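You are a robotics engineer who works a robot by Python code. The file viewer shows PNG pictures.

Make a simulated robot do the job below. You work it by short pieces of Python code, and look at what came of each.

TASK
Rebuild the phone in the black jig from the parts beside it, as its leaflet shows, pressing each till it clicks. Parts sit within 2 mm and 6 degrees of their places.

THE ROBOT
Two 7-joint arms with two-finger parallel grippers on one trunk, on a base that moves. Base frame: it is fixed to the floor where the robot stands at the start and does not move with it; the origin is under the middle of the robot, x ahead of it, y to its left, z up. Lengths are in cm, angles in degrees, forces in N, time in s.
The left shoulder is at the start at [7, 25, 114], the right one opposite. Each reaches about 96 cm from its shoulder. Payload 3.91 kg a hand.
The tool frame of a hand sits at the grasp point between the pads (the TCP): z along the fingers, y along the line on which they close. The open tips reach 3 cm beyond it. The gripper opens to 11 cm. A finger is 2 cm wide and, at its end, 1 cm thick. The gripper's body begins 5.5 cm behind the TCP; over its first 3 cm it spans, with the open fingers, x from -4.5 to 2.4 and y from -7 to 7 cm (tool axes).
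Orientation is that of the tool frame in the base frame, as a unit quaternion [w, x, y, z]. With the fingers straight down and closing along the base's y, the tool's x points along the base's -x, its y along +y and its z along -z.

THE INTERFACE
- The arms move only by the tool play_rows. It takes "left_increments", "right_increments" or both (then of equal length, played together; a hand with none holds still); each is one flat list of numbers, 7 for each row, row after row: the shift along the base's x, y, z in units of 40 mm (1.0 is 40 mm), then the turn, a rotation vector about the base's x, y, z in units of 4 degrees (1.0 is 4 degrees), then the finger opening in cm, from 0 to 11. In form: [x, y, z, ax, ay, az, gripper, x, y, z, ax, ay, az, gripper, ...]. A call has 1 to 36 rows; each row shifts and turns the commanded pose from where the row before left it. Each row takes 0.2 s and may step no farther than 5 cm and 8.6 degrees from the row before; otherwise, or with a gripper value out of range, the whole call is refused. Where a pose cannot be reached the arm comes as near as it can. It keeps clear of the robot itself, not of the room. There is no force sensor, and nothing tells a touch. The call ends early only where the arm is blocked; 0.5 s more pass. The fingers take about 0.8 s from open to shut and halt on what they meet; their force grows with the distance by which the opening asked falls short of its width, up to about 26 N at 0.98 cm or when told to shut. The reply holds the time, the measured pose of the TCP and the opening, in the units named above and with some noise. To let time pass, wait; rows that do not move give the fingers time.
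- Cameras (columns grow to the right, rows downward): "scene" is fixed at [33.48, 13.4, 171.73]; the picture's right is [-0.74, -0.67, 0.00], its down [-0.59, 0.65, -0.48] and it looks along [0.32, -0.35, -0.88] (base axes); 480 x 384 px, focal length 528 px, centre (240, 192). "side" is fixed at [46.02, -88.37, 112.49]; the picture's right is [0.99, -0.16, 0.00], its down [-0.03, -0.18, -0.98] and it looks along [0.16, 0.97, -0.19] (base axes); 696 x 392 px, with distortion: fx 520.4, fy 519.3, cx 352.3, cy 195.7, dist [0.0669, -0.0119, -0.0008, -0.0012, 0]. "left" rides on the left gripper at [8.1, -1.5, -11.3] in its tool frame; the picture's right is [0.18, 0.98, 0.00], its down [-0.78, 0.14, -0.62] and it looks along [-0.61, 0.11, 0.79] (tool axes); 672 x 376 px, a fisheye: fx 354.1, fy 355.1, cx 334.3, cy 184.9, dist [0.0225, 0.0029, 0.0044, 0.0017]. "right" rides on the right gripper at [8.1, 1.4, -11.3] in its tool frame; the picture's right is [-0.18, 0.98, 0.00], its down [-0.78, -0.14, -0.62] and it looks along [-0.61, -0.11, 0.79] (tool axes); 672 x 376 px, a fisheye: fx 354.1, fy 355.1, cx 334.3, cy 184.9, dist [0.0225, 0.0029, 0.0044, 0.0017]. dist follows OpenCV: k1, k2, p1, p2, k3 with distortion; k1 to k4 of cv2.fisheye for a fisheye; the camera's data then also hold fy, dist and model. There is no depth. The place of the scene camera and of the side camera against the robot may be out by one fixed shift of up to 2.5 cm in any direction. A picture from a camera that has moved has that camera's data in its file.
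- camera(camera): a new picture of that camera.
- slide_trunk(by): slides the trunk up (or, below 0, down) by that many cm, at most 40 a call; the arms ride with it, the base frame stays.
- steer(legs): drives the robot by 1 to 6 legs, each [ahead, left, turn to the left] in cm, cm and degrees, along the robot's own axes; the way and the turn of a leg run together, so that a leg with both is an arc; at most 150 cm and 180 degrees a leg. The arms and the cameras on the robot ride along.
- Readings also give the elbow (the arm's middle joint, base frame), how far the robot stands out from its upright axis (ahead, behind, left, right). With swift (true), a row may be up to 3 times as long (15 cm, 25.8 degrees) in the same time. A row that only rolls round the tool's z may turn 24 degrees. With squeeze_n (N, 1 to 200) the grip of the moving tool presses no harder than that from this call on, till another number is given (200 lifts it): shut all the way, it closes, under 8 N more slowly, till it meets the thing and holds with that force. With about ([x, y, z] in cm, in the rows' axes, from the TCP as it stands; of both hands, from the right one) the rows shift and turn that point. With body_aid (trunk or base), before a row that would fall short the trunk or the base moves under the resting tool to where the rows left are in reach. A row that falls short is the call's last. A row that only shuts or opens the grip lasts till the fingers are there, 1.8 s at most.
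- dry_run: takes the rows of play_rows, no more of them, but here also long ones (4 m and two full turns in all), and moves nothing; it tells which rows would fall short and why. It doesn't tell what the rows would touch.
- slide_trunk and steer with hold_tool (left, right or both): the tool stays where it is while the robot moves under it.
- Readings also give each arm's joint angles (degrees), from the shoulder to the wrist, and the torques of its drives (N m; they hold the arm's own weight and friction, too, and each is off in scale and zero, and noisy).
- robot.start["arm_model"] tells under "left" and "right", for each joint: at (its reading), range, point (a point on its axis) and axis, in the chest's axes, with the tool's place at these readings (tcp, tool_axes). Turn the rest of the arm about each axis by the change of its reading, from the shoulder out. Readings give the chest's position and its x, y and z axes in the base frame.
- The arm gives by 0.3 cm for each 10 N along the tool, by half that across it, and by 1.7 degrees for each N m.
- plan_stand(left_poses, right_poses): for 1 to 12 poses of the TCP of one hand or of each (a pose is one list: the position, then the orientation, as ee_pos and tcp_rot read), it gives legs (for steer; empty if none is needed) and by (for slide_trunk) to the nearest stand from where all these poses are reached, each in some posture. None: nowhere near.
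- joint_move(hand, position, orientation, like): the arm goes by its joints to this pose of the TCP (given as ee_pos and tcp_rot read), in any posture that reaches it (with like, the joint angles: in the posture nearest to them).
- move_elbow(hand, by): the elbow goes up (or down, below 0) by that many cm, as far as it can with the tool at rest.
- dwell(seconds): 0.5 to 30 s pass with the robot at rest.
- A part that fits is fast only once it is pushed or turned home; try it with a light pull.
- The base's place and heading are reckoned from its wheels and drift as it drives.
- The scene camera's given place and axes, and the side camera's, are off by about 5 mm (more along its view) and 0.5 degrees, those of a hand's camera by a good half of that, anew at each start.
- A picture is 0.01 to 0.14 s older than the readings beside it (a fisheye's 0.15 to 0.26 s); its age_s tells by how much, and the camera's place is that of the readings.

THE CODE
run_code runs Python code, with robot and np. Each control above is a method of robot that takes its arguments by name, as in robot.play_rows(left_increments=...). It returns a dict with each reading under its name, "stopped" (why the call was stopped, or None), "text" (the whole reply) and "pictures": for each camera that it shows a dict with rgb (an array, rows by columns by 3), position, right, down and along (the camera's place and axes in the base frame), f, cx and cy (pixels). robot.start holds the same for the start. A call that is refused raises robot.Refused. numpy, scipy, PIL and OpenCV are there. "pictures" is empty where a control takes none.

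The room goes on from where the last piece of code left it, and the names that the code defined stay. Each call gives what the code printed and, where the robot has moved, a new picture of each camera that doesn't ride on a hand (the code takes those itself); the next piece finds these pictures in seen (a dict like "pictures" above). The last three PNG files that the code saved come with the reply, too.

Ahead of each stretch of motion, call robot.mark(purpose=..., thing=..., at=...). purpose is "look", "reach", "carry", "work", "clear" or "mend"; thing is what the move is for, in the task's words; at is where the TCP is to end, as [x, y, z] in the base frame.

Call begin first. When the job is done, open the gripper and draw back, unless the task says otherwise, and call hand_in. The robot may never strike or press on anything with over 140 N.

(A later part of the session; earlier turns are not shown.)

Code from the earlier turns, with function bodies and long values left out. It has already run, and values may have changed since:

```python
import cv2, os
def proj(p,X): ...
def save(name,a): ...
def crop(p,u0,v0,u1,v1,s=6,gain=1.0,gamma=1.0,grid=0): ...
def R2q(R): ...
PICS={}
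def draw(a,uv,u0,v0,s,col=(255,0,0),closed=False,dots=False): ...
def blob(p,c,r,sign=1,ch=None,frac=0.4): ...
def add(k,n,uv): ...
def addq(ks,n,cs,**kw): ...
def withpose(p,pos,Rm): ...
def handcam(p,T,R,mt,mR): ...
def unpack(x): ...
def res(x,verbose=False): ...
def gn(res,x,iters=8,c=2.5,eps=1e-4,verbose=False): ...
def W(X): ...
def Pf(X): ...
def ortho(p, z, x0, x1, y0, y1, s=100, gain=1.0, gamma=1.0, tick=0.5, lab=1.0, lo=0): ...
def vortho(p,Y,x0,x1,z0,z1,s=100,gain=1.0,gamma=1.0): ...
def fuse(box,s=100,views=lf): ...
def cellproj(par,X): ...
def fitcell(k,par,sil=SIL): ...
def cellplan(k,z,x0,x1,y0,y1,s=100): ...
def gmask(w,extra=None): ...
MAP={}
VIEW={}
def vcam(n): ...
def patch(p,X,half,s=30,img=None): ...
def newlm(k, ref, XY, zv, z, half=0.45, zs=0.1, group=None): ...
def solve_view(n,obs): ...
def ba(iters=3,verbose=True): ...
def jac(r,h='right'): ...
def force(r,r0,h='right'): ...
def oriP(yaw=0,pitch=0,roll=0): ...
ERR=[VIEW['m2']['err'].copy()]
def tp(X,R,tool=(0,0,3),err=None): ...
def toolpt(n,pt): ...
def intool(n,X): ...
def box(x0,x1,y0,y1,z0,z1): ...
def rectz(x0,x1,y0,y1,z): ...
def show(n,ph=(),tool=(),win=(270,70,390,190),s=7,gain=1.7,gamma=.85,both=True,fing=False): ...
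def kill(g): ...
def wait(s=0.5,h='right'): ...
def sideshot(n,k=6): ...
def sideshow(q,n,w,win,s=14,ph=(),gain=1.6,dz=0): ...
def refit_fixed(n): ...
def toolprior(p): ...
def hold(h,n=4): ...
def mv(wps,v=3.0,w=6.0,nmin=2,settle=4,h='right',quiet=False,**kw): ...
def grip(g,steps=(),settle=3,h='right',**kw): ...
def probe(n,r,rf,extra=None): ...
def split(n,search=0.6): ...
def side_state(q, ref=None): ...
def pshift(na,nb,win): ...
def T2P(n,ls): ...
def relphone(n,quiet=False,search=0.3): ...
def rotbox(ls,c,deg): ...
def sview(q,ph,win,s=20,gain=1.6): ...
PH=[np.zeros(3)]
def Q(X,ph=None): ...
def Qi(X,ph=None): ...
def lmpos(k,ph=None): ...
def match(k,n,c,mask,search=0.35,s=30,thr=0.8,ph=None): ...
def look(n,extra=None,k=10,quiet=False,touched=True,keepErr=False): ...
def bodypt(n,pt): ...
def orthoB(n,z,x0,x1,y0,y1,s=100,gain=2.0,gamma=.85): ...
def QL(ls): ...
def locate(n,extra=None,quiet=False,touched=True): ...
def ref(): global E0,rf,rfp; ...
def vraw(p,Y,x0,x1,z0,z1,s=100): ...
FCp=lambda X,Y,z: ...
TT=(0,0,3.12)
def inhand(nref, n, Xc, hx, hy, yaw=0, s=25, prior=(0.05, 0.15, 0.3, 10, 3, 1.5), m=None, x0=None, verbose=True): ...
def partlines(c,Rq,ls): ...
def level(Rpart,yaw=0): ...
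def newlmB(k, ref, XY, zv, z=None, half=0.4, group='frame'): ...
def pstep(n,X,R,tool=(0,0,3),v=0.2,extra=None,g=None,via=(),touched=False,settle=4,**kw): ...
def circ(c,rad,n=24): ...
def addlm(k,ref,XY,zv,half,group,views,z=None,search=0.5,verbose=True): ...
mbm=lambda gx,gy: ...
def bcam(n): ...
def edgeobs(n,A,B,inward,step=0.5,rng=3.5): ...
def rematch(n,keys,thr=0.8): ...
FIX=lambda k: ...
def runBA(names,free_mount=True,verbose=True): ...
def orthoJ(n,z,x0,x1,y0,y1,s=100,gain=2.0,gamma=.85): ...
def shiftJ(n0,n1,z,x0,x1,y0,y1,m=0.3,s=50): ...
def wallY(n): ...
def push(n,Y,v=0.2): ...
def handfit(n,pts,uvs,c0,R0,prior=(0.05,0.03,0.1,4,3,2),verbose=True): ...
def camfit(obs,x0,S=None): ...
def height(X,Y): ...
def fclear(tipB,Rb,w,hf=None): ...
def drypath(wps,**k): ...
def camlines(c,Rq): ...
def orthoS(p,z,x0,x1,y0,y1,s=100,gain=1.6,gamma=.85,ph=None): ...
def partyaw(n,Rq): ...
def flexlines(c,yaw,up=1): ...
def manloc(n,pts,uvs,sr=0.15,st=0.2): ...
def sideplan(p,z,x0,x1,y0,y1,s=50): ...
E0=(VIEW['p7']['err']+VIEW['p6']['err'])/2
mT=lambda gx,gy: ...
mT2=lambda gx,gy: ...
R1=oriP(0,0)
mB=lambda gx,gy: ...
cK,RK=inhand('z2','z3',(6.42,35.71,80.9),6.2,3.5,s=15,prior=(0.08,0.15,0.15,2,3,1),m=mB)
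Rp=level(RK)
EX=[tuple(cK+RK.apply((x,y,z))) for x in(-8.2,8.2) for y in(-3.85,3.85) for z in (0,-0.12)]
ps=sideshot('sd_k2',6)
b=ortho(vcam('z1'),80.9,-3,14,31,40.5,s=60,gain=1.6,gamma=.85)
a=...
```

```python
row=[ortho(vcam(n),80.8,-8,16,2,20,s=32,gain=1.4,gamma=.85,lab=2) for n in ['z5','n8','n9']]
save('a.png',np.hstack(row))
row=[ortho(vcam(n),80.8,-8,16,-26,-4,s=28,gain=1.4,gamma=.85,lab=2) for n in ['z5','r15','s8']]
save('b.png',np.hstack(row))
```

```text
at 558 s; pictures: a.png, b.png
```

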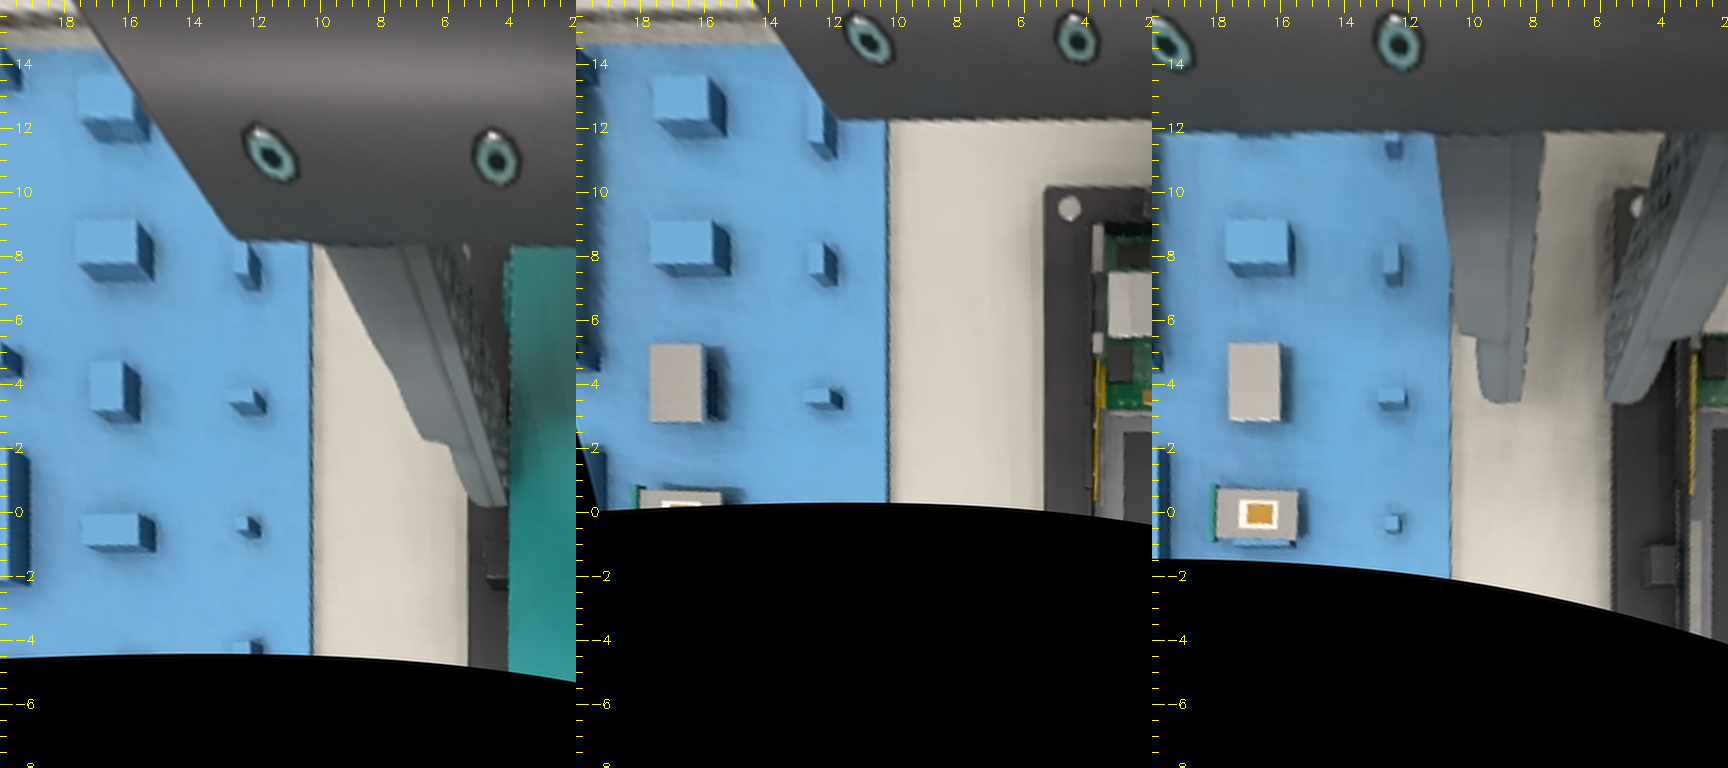

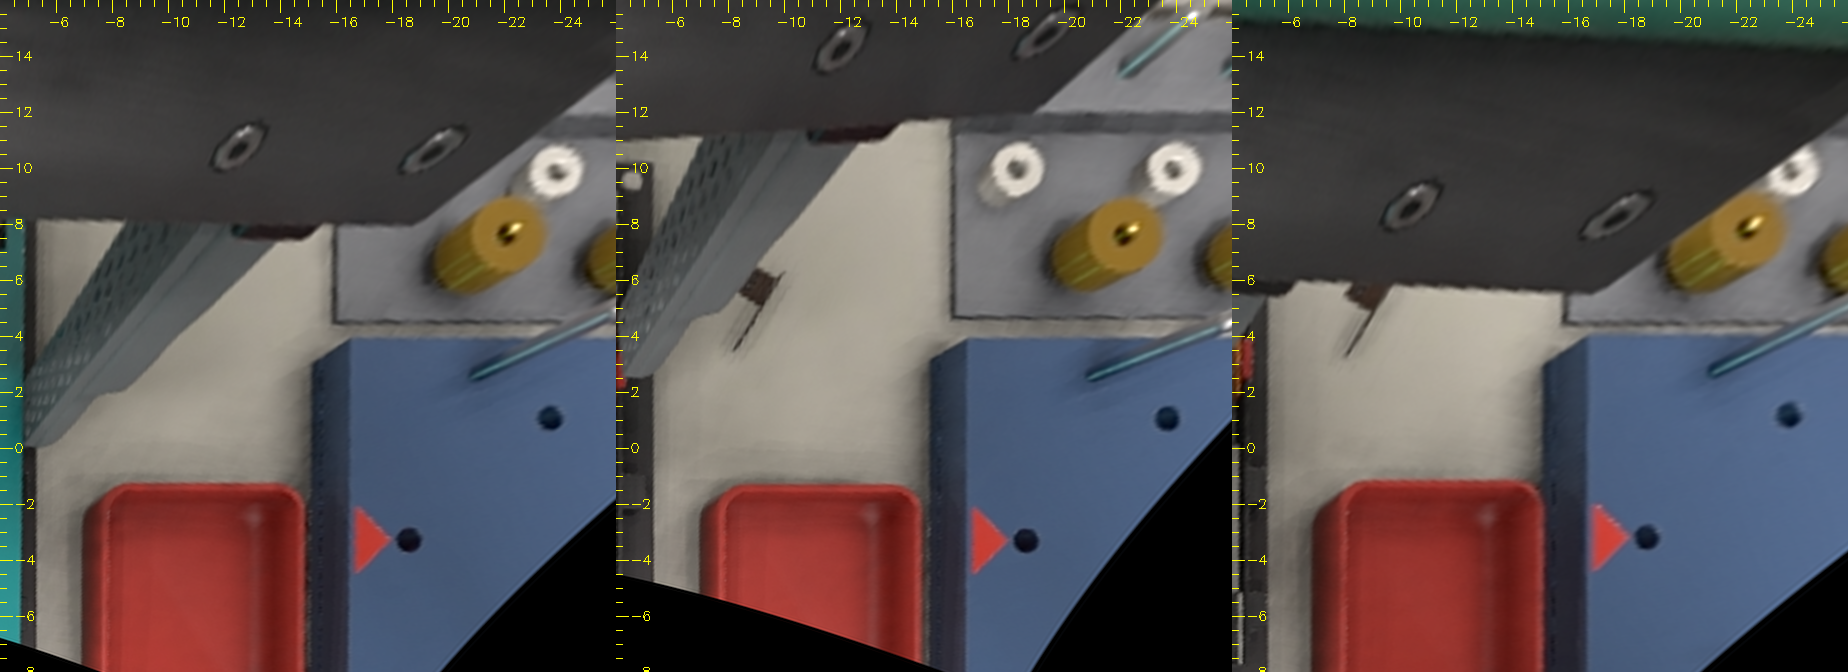

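```python
vs=['r13','r14','r15','k4','k6','s8','s6','b6','n8','n4','f10','f8','e19','e13','v4','p9','r10','r12']
for k,XY,h in [('rt1',(-1.6,-8.0),0.8),('rt2',(-1.6,-14.4),0.8),('bh1',(-3.3,-18.5),0.9),('bt1',(-2.4,-17.0),0.7),('gc',(4.7,-16.1),0.7),('bh2',(1.05,-23.7),0.9)]:
    addlm(k,'r15',XY,80.8,h,'fix',vs,z=81.0,search=0.8)
vs2=['n8','n9','n4','n7','f10','e19','f8','e13','e18','s8','v8','v4','v7','p9','b6']
for k,rf_,XY,h in [('st1','n8',(3.55,12.4),0.7),('st2','n8',(7.8,12.4),0.8),('st3','n8',(7.9,16.0),0.8),('st4','n8',(12.5,16.3),0.9),('st5','s8',(-0.35,12.4),0.6)]:
    addlm(k,rf_,XY,80.8,h,'fix',vs2,z=80.6)
locate('z5',EX,touched=False); print(VIEW['z5']['res'])
print('cover centre',bodypt('z5',cK),partyaw('z5',RK))
```

```text
rt1 [-1.68 -7.88 81.13] 10 ang 29 max e 1.0
rt2 [ -1.79 -13.71  81.47] 16 ang 38 max e 0.9
bh1 [ -3.4  -17.9   81.34] 7 ang 24 max e 0.5
bt1 [ -2.53 -16.45  81.33] 13 ang 29 max e 0.6
gc [  5.2  -16.91  79.98] 11 ang 19 max e 0.4
bh2 [  0.82 -22.98  81.33] 4 ang 19 max e 0.4
st1 [ 3.67 12.6  80.51] 8 ang 14 max e 0.3
st2 [ 7.97 12.57 80.56] 8 ang 13 max e 0.3
st3 [ 8.04 16.19 80.6 ] 3 ang 3 max e 0.2
st4 [12.69 16.4  80.77] 6 ang 10 max e 1.6
st5 [-0.24 12.49 80.6 ] 4 ang 19 max e 0.2
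z5 fixed 9 phone 0 rms 0.4 bad [] sd [0.014 0.02  0.016] err [0.119 0.012 0.351] rot [ 0.17 -0.13 -0.02] PH [ 0.01  0.03 -0.25]
{'stE': [-0.1, -0.0], 'rt1': [-0.1, 0.5], 'rt2': [0.4, -0.3], 'bh1': [-0.2, 0.1], 'bt1': [-0.1, 0.0], 'gc': [0.4, -0.1], 'bh2': [-0.2, 0.2], 'st1': [-0.2, -0.0], 'st5': [1.0, -1.1]}
cover centre [ 0.06033603 -0.13352109 83.19132192] [ 0.15 -0.15 -0.02]
at 558 s; pictures: none, as the robot has not moved
```

```python
ERR[0]=VIEW['z5']['err'].copy()
ps=PICS['sd_k2']
def sideov(ps,ls,win,s,gain=1.8):
    a=crop(ps,*win,s,gain,0.85)
    for l,col in ls:
        l=np.asarray(l,float); l=np.concatenate([np.linspace(l[i],l[i+1],8) for i in range(len(l)-1)])
        draw(a,proj(ps,W(l)),win[0],win[1],s,col)
    return a
cov=[toolpt('z5',p) for p in (cK+RK.apply(rectz(-8.09,8.09,-3.78,3.78,0)[0]))]
win_=[toolpt('z5',p) for p in (cK+RK.apply(rectz(4.85,7.55,-3.19,-1.83,0)[0]))]
ls=[(cov,(255,0,255)),(win_,(255,0,255)),(Q(rectz(-8.1,8.1,-3.78,3.78,82.2)[0]),(0,255,0))]
save('a.png',np.vstack([np.hstack([crop(ps,345,315,395,375,12,2.2,.85),crop(ps,455,305,505,365,12,2.2,.85)]),np.hstack([sideov(ps,ls,(345,315,395,375),12,2.2),sideov(ps,ls,(455,305,505,365),12,2.2)])]))
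```

```text
at 558 s; pictures: a.png
```

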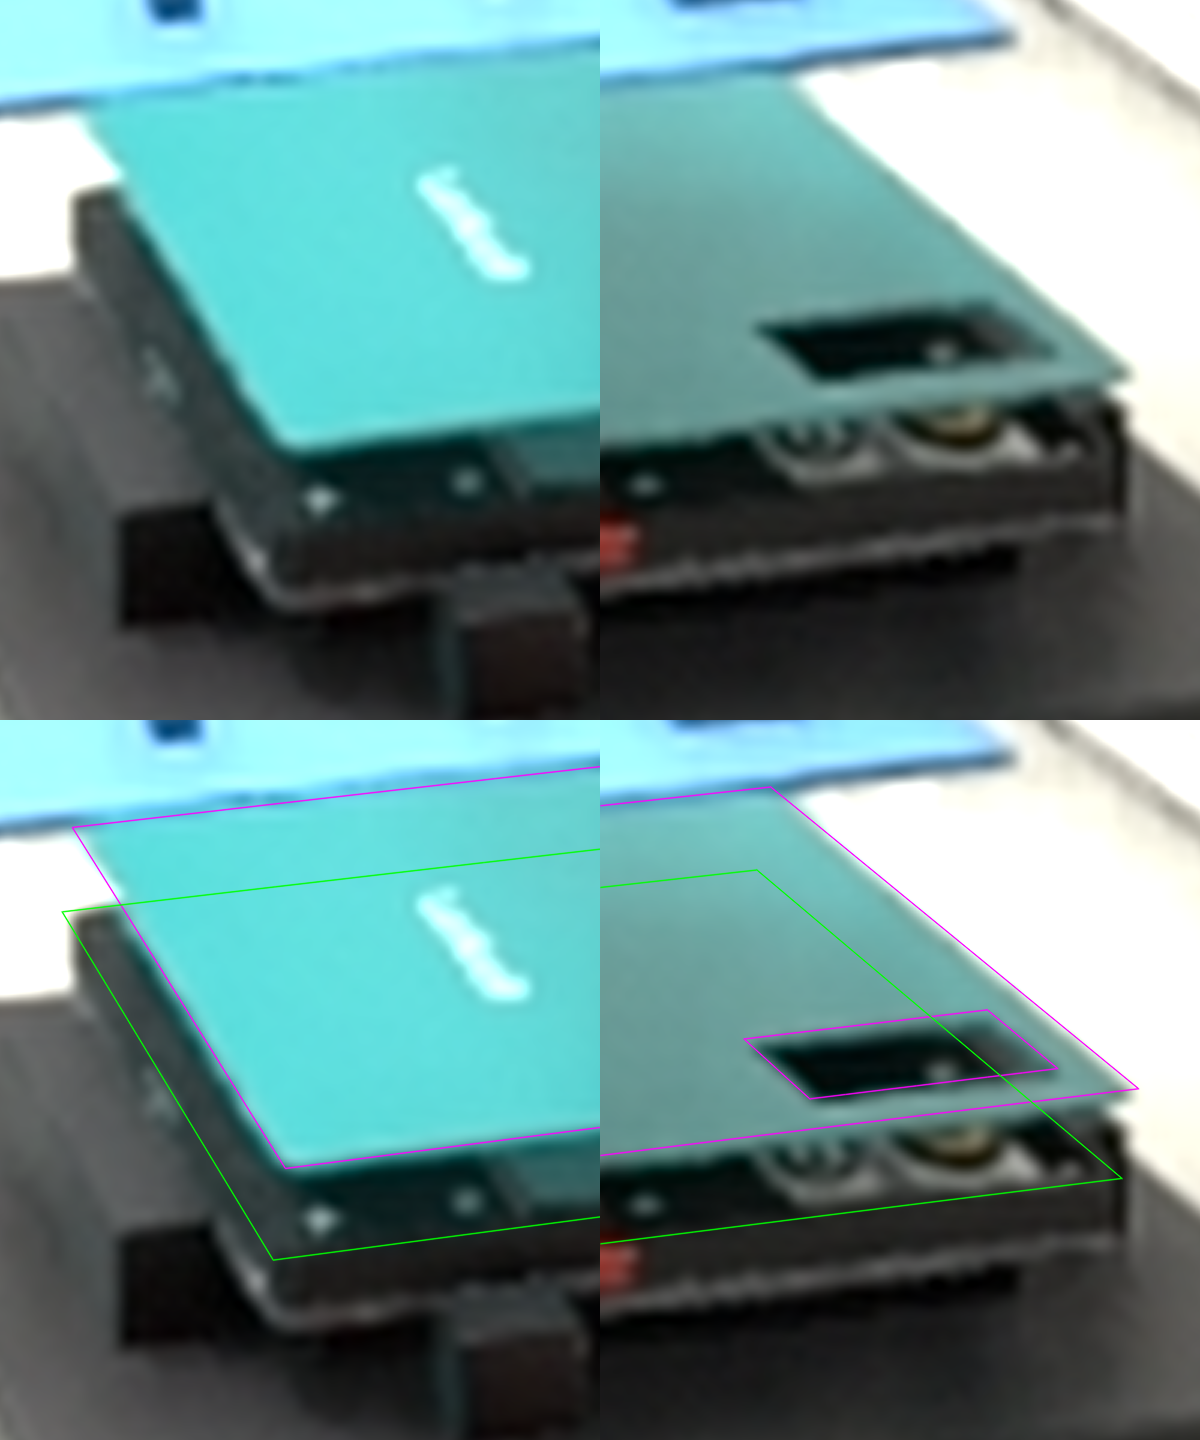

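```python
ref()
r=pstep('z6',(0.0,0.0,82.5),Rp,cK,v=0.25,extra=EX,via=[((0.0,0.0,82.85),0.3)],squeeze_n=7)
print(VIEW['z6']['res'],partyaw('z6',RK))
c_,R_=inhand('z2','z6',(6.42,35.71,80.9),6.2,3.5,s=15,prior=(0.08,0.15,0.15,2,3,1),m=mB)
ps=sideshot('sd_k3',6)
def covls(n):
    cov=[toolpt(n,p) for p in (cK+RK.apply(rectz(-8.09,8.09,-3.78,3.78,0)[0]))]
    win_=[toolpt(n,p) for p in (cK+RK.apply(rectz(4.85,7.55,-3.19,-1.83,0)[0]))]
    return [(cov,(255,0,255)),(win_,(255,0,255)),(Q(rectz(-8.1,8.1,-3.78,3.78,82.2)[0]),(0,255,0))]
ls=covls('z6')
save('a.png',np.vstack([np.hstack([crop(ps,345,320,395,375,12,2.2,.85),crop(ps,455,310,505,365,12,2.2,.85)]),np.hstack([sideov(ps,ls,(345,320,395,375),12,2.2),sideov(ps,ls,(455,310,505,365),12,2.2)])]))
save('b.png',orthoB('z6',82.4,-8.5,8.5,-6,6,s=70,gain=1.8))
```

```text
z6 cmd [ 0.   0.  82.5] F [-0.3 -0.4  0.7] pt on body [-0.007  0.018 82.525] w 7.57 PH [ 0.01  0.03 -0.25] n 9 
{'stE': [-0.1, 0.0], 'rt1': [-0.1, 0.7], 'rt2': [0.4, -0.2], 'bh1': [-0.2, 0.0], 'bt1': [-0.1, -0.0], 'gc': [0.3, -0.2], 'bh2': [-0.3, 0.1], 'st1': [-0.2, -0.0], 'st5': [1.2, -1.0]} [ 0.18 -0.15  0.  ]
centre in tool [-0.03  -0.048  2.908] was [-0.044 -0.019  2.85 ] rot about tool xyz [2.1 0.7 0.7] sd [0.03 0.02 0.09 1.55 0.78 0.18] rms 0.2571428571428572
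at 560 s; pictures: scene, side, a.png, b.png
```

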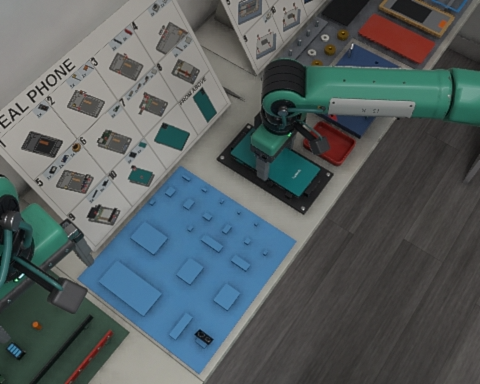

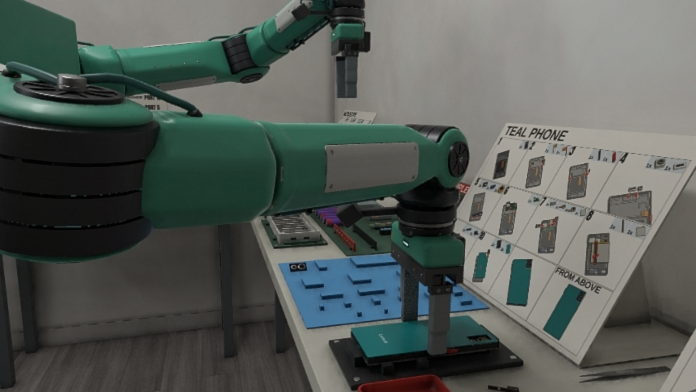

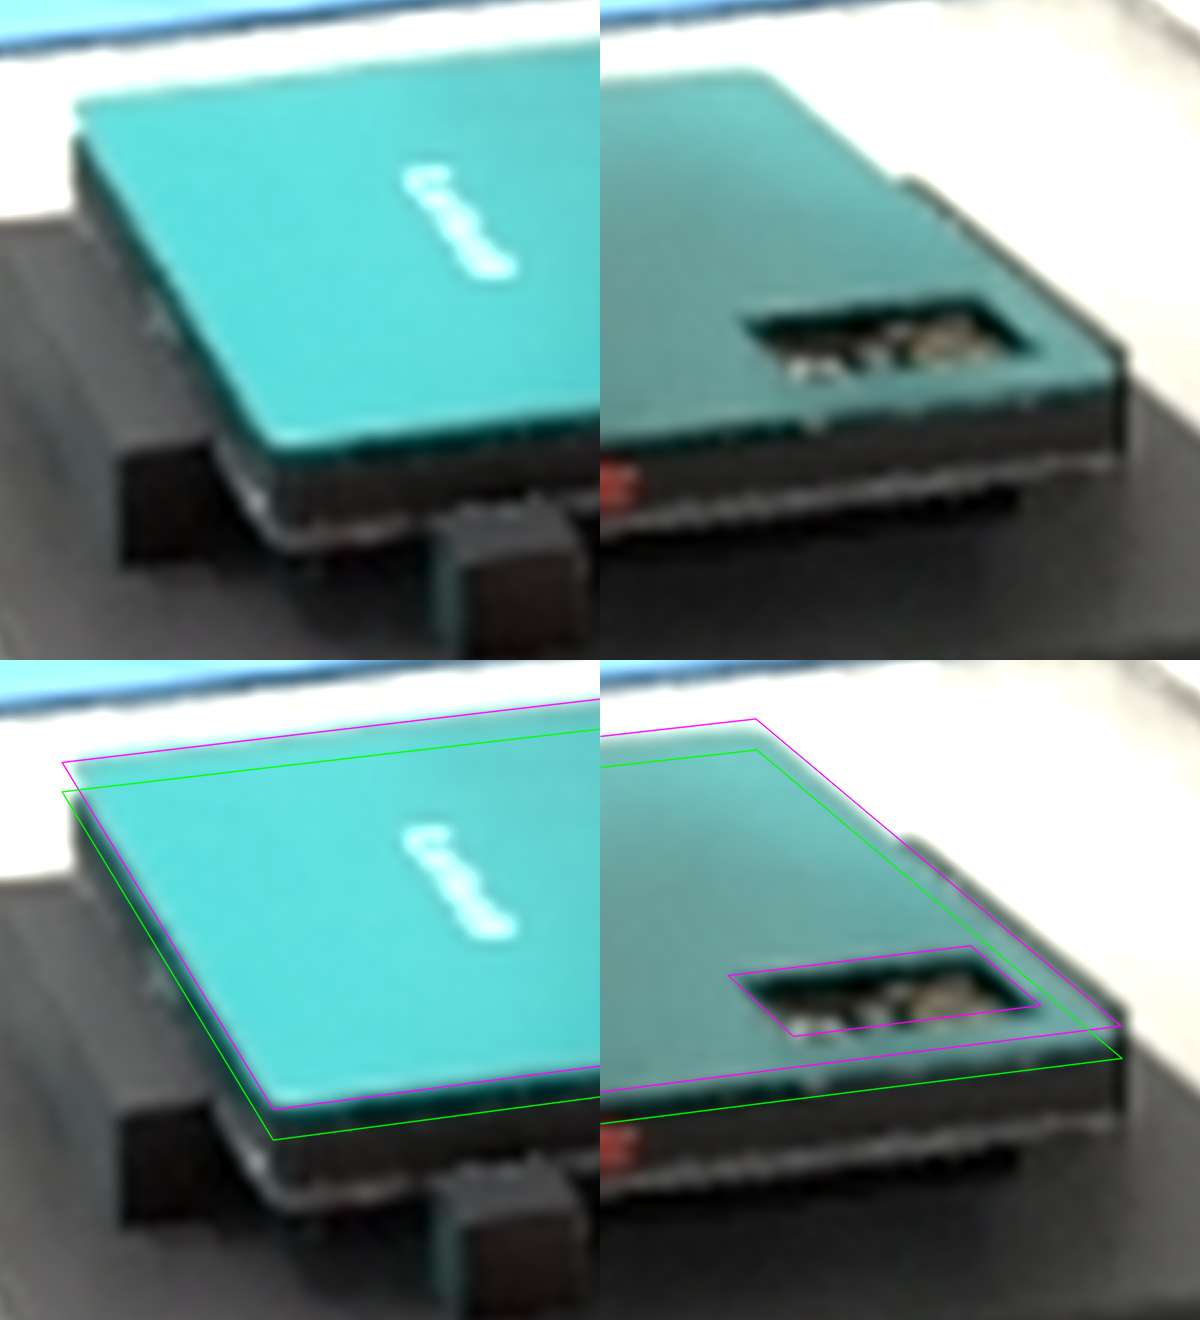

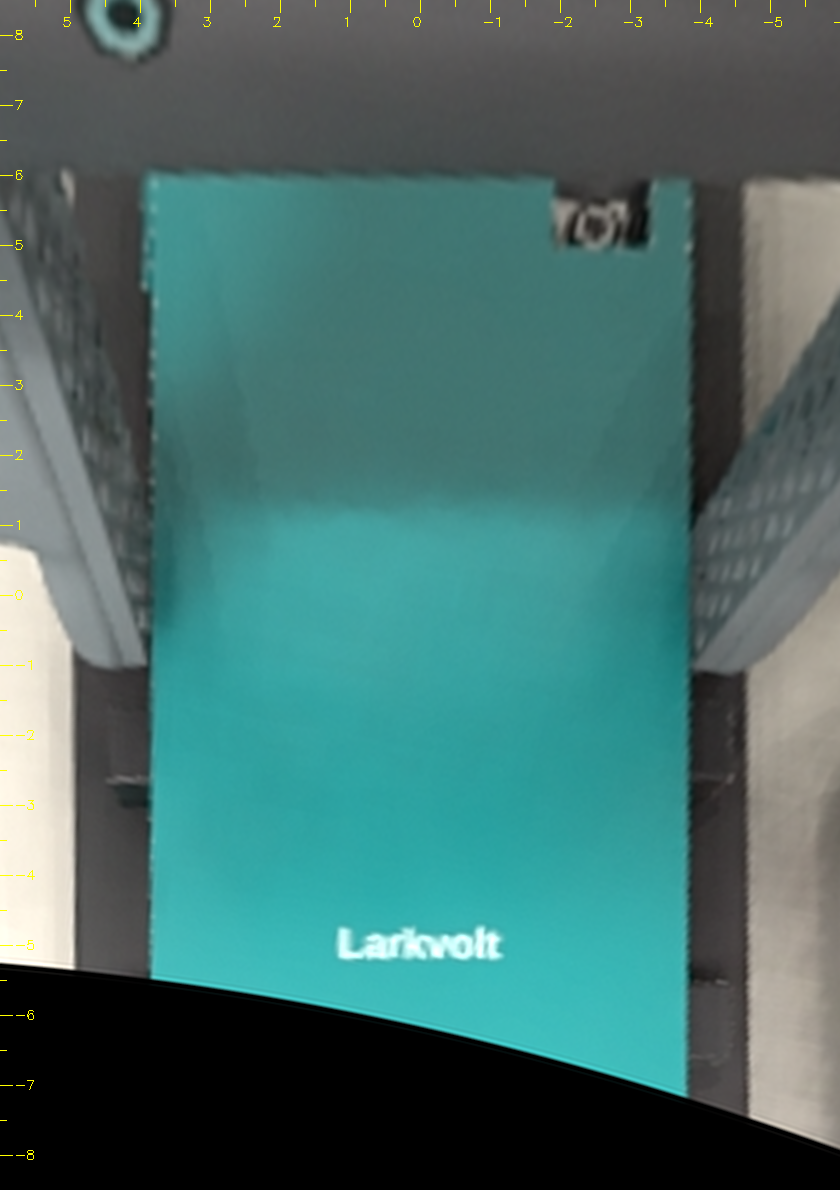

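```python
Rf=oriP(PH[0][2],0)
r=mv([(tp(Q((0,0,82.45)),Rp,cK,err=E0),Rp,None)],v=0.1,settle=1,quiet=True,squeeze_n=7)
r=grip(8.1,settle=2,quiet=True)
print(r['right_width'])
robot.mark(purpose='work',thing='back cover',at=[float(x) for x in tp(Q((0,0,82.3)),Rf,TT,err=E0)])
r=mv([(tp(Q((0,0,82.95)),Rf,TT,err=E0),Rf,8.1,0.4),(tp(Q((0,0,83.05)),Rf,TT,err=E0),Rf,3.6,0.05)],v=0.4,settle=3,quiet=True,squeeze_n=200)
kill('inBat');kill('inC');kill('inM');kill('inF');kill('inB');kill('inS');kill('inY');kill('inO');kill('pad')
for k,L in MAP.items():
    if L['group']=='frame' and k not in('capN','capF','usb'): L['alive']=False
look('z7',k=10,touched=False)
print(bodypt('z7',TT),r['right_width'])
ps=sideshot('sd_k4',8)
ls=[(Q(rectz(-8.1,8.1,-3.78,3.78,82.2)[0]),(0,255,0)),(Q(rectz(-8.09,8.09,-3.78,3.78,82.45)[0]),(255,0,255)),(Q(rectz(4.85,7.55,-3.19,-1.83,82.45)[0]),(255,0,255))]
save('a.png',np.vstack([np.hstack([crop(ps,345,320,395,375,12,2.2,.85),crop(ps,455,310,505,365,12,2.2,.85)]),np.hstack([sideov(ps,ls,(345,320,395,375),12,2.2),sideov(ps,ls,(455,310,505,365),12,2.2)])]))
save('b.png',orthoB('z7',82.45,-8.5,8.5,-6,6,s=70,gain=1.8))
```

```text
8.04
z7 fixed 9 phone 0 rms 0.47 bad [] sd [0.014 0.022 0.017] err [ 0.134 -0.022  0.299] rot [0.18 0.01 0.2 ] PH [ 0.01  0.03 -0.25]
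[ 0.01512624 -0.02428672 82.99811104] 3.54
at 565 s; pictures: scene, side, a.png, b.png
```

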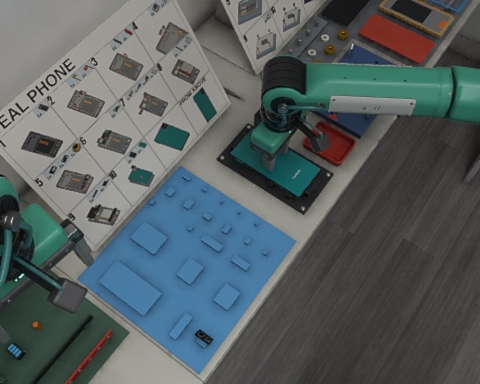

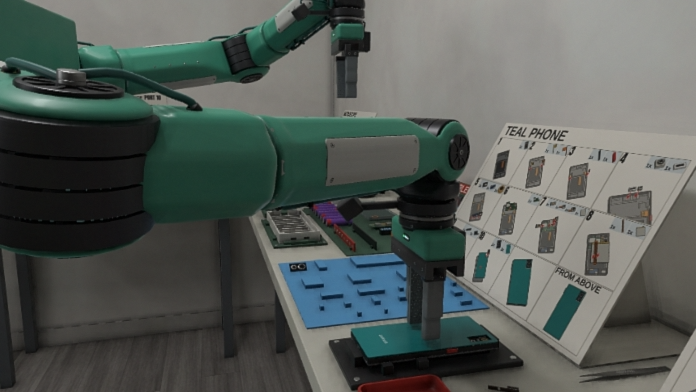

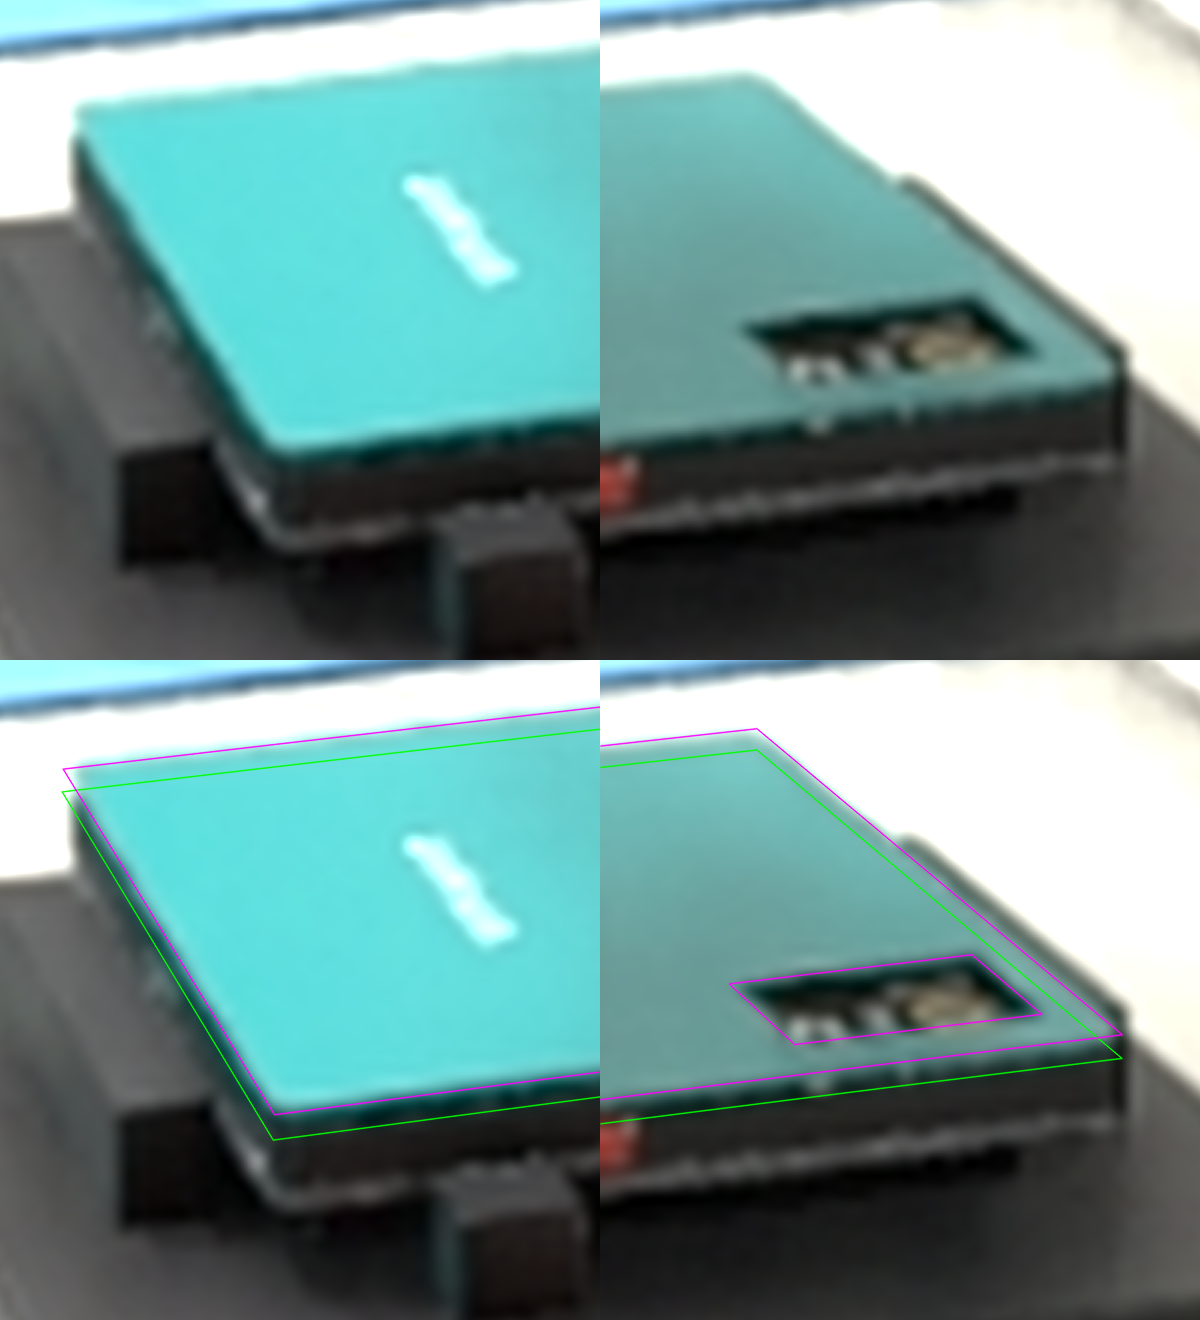

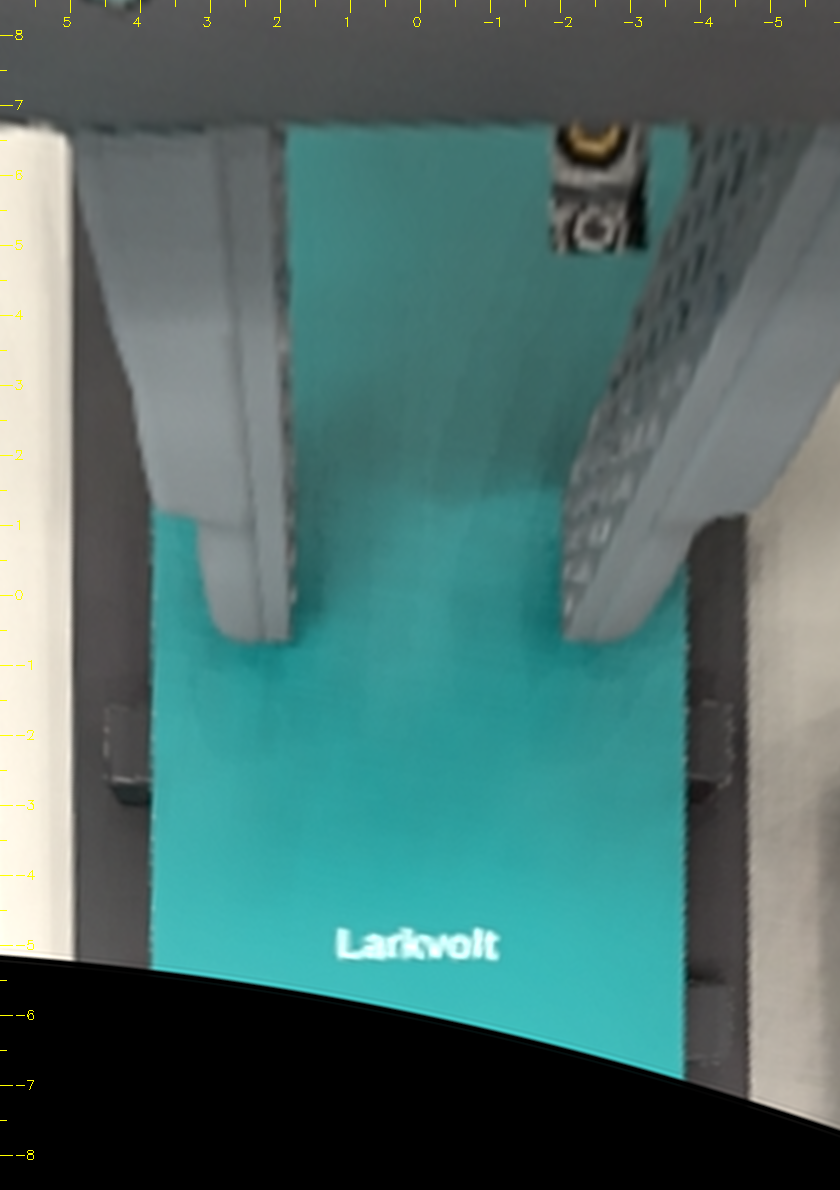

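```python
ref()
r=pstep('z8',(0,0,81.62),Rf,TT,v=0.2,via=[((0,0,82.5),0.35)],squeeze_n=200,touched=True)
ps2=sideshot('sd_k5',8)
ls=[(Q(rectz(-8.1,8.1,-3.78,3.78,82.2)[0]),(0,255,0)),(Q(rectz(-8.09,8.09,-3.78,3.78,82.3)[0]),(255,0,255)),(Q(rectz(4.85,7.55,-3.19,-1.83,82.3)[0]),(255,0,255))]
save('a.png',np.vstack([np.hstack([crop(ps2,345,320,395,375,12,2.2,.85),crop(ps2,455,310,505,365,12,2.2,.85)]),np.hstack([sideov(ps2,ls,(345,320,395,375),12,2.2),sideov(ps2,ls,(455,310,505,365),12,2.2)])]))
def sshift(pa,pb,win):
    A=cv2.GaussianBlur(crop(pa,*win,6).astype(np.float32).mean(2),(0,0),3);B=cv2.GaussianBlur(crop(pb,*win,6).astype(np.float32).mean(2),(0,0),3)
    M=np.eye(2,3,dtype=np.float32); cc,M=cv2.findTransformECC(A,B,M,cv2.MOTION_TRANSLATION,(3,100,1e-6),None,1); return (M[:,2]/6).round(2),round(cc,3)
for nm,w_ in [('logo',(374,330,392,347)),('near left corner',(348,324,360,332)),('far left corner',(460,312,474,322)),('window corner',(464,332,472,340)),('screw',(352,374,362,384))]:
    print(nm,sshift(ps,ps2,w_))
```

```text
z8 cmd [ 0.    0.   81.62] F [-2.7 -1.7 11.7] pt on body [-0.015  0.029 82.285] w 3.54 PH [ 0.01  0.03 -0.25] n 8 
logo (array([0.17, 1.24], dtype=float32), 0.953)
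near left corner (array([-0.15,  0.77], dtype=float32), 0.962)
far left corner (array([0.03, 0.9 ], dtype=float32), 0.983)
window corner (array([-0.23,  0.92], dtype=float32), 0.966)
screw (array([ 0., -0.], dtype=float32), 1.0)
at 567 s; pictures: scene, side, a.png
```

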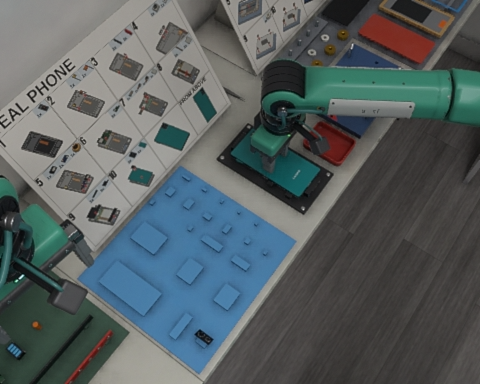

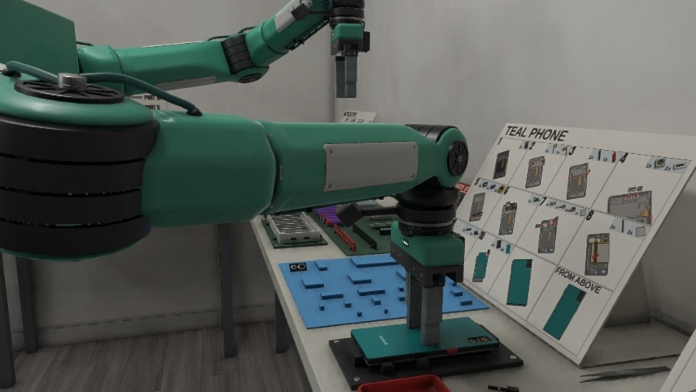

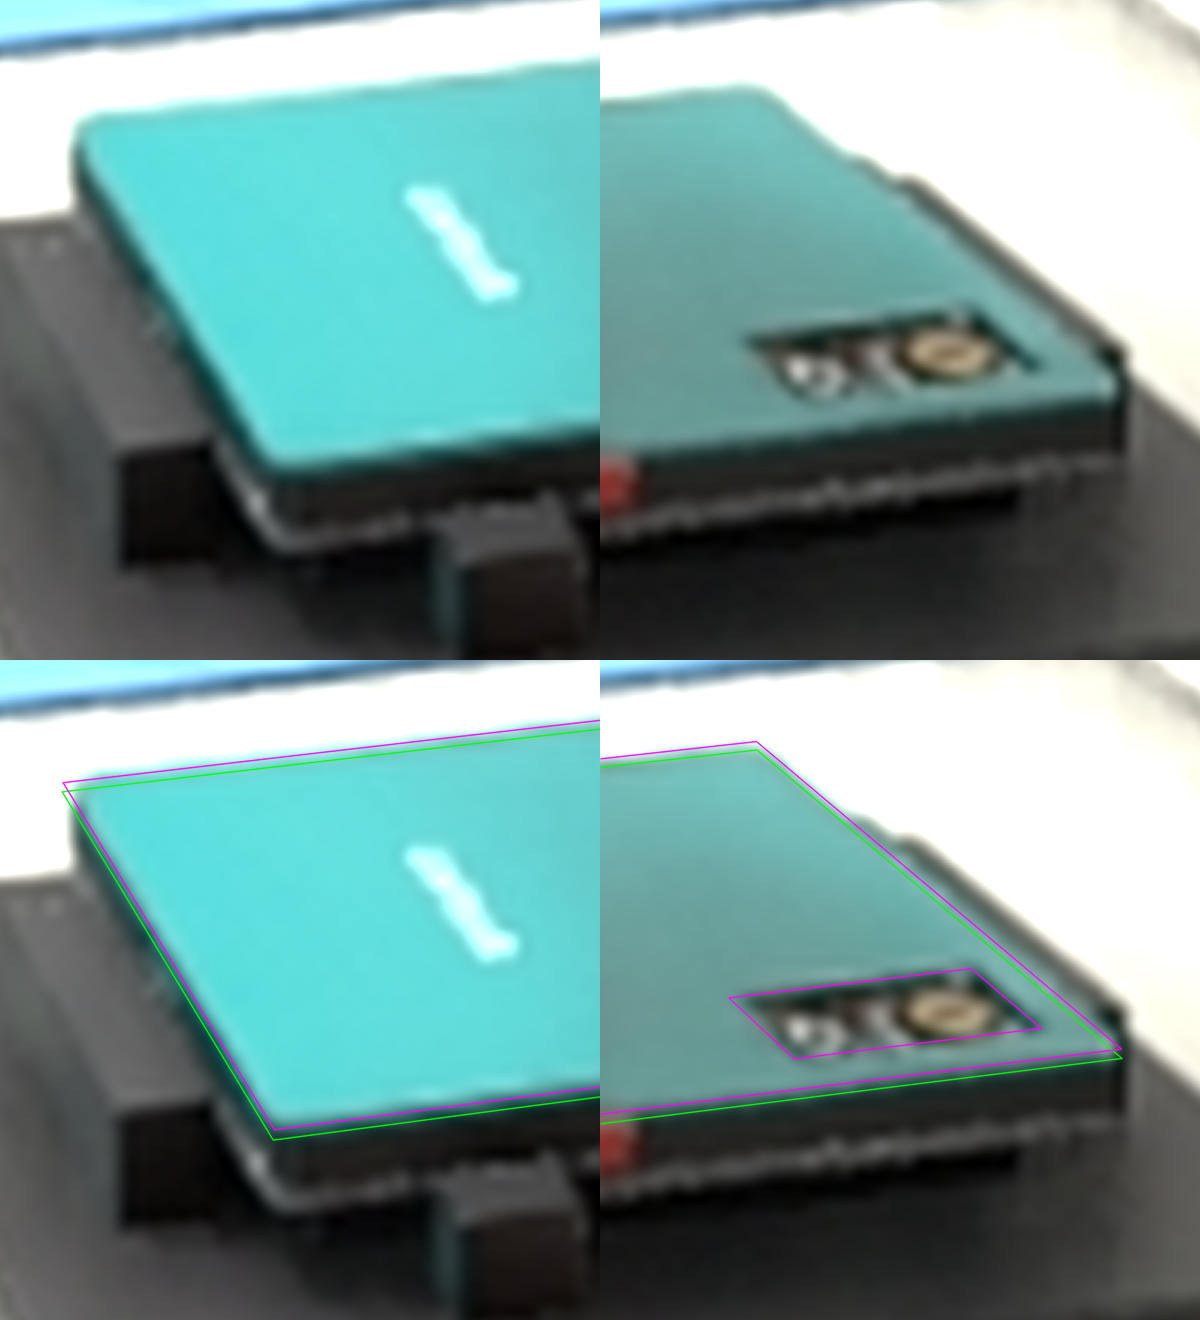

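```python
robot.mark(purpose='clear',thing='back cover',at=[float(x) for x in tp(Q((0,2.0,84.2)),oriP(-8,0),TT,err=E0)])
r=mv([(tp(Q((0,0,82.8)),Rf,TT,err=E0),Rf,3.6,0.5),(tp(Q((0,2.0,84.2)),oriP(-8,0),TT,err=E0),oriP(-8,0),4.0,1.2)],v=1.2,settle=4,quiet=True)
look('z9',k=10,touched=True)
ps3=sideshot('sd_k6',8)
for nm,w_ in [('logo',(374,330,392,347)),('near left corner',(348,324,360,332)),('far left corner',(460,312,474,322)),('window corner',(464,332,472,340)),('near right corner',(362,354,376,362)),('screw',(352,374,362,384))]:
    print(nm,'vs proud',sshift(ps,ps3,w_),'vs pressed',sshift(ps2,ps3,w_))
save('a.png',np.vstack([np.hstack([crop(p_,345,320,395,375,10,2.2,.85),crop(p_,455,310,505,365,10,2.2,.85)]) for p_ in (ps,ps3)]))
save('b.png',orthoB('z9',82.3,-8.5,8.5,-6,6,s=70,gain=1.8))
```

```text
z9 fixed 12 phone 0 rms 0.35 bad [] sd [0.015 0.02  0.016] err [0.094 0.073 0.402] rot [-0.13 -0.04  0.18] PH [ 0.01  0.03 -0.25]
logo vs proud (array([0.13, 1.08], dtype=float32), 0.985) vs pressed (array([-0.03, -0.13], dtype=float32), 0.983)
near left corner vs proud (array([-0.17,  0.72], dtype=float32), 0.97) vs pressed (array([-0.09,  0.04], dtype=float32), 0.95)
far left corner vs proud (array([0.03, 0.81], dtype=float32), 0.987) vs pressed (array([ 0.02, -0.05], dtype=float32), 0.989)
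window corner vs proud (array([-0.29,  0.75], dtype=float32), 0.994) vs pressed (array([ 0.03, -0.11], dtype=float32), 0.997)
near right corner vs proud (array([0.14, 1.13], dtype=float32), 0.994) vs pressed (array([ 0.01, -0.03], dtype=float32), 0.996)
screw vs proud (array([-0.01,  0.  ], dtype=float32), 1.0) vs pressed (array([-0.01,  0.  ], dtype=float32), 1.0)
at 570 s; pictures: scene, side, a.png, b.png
```

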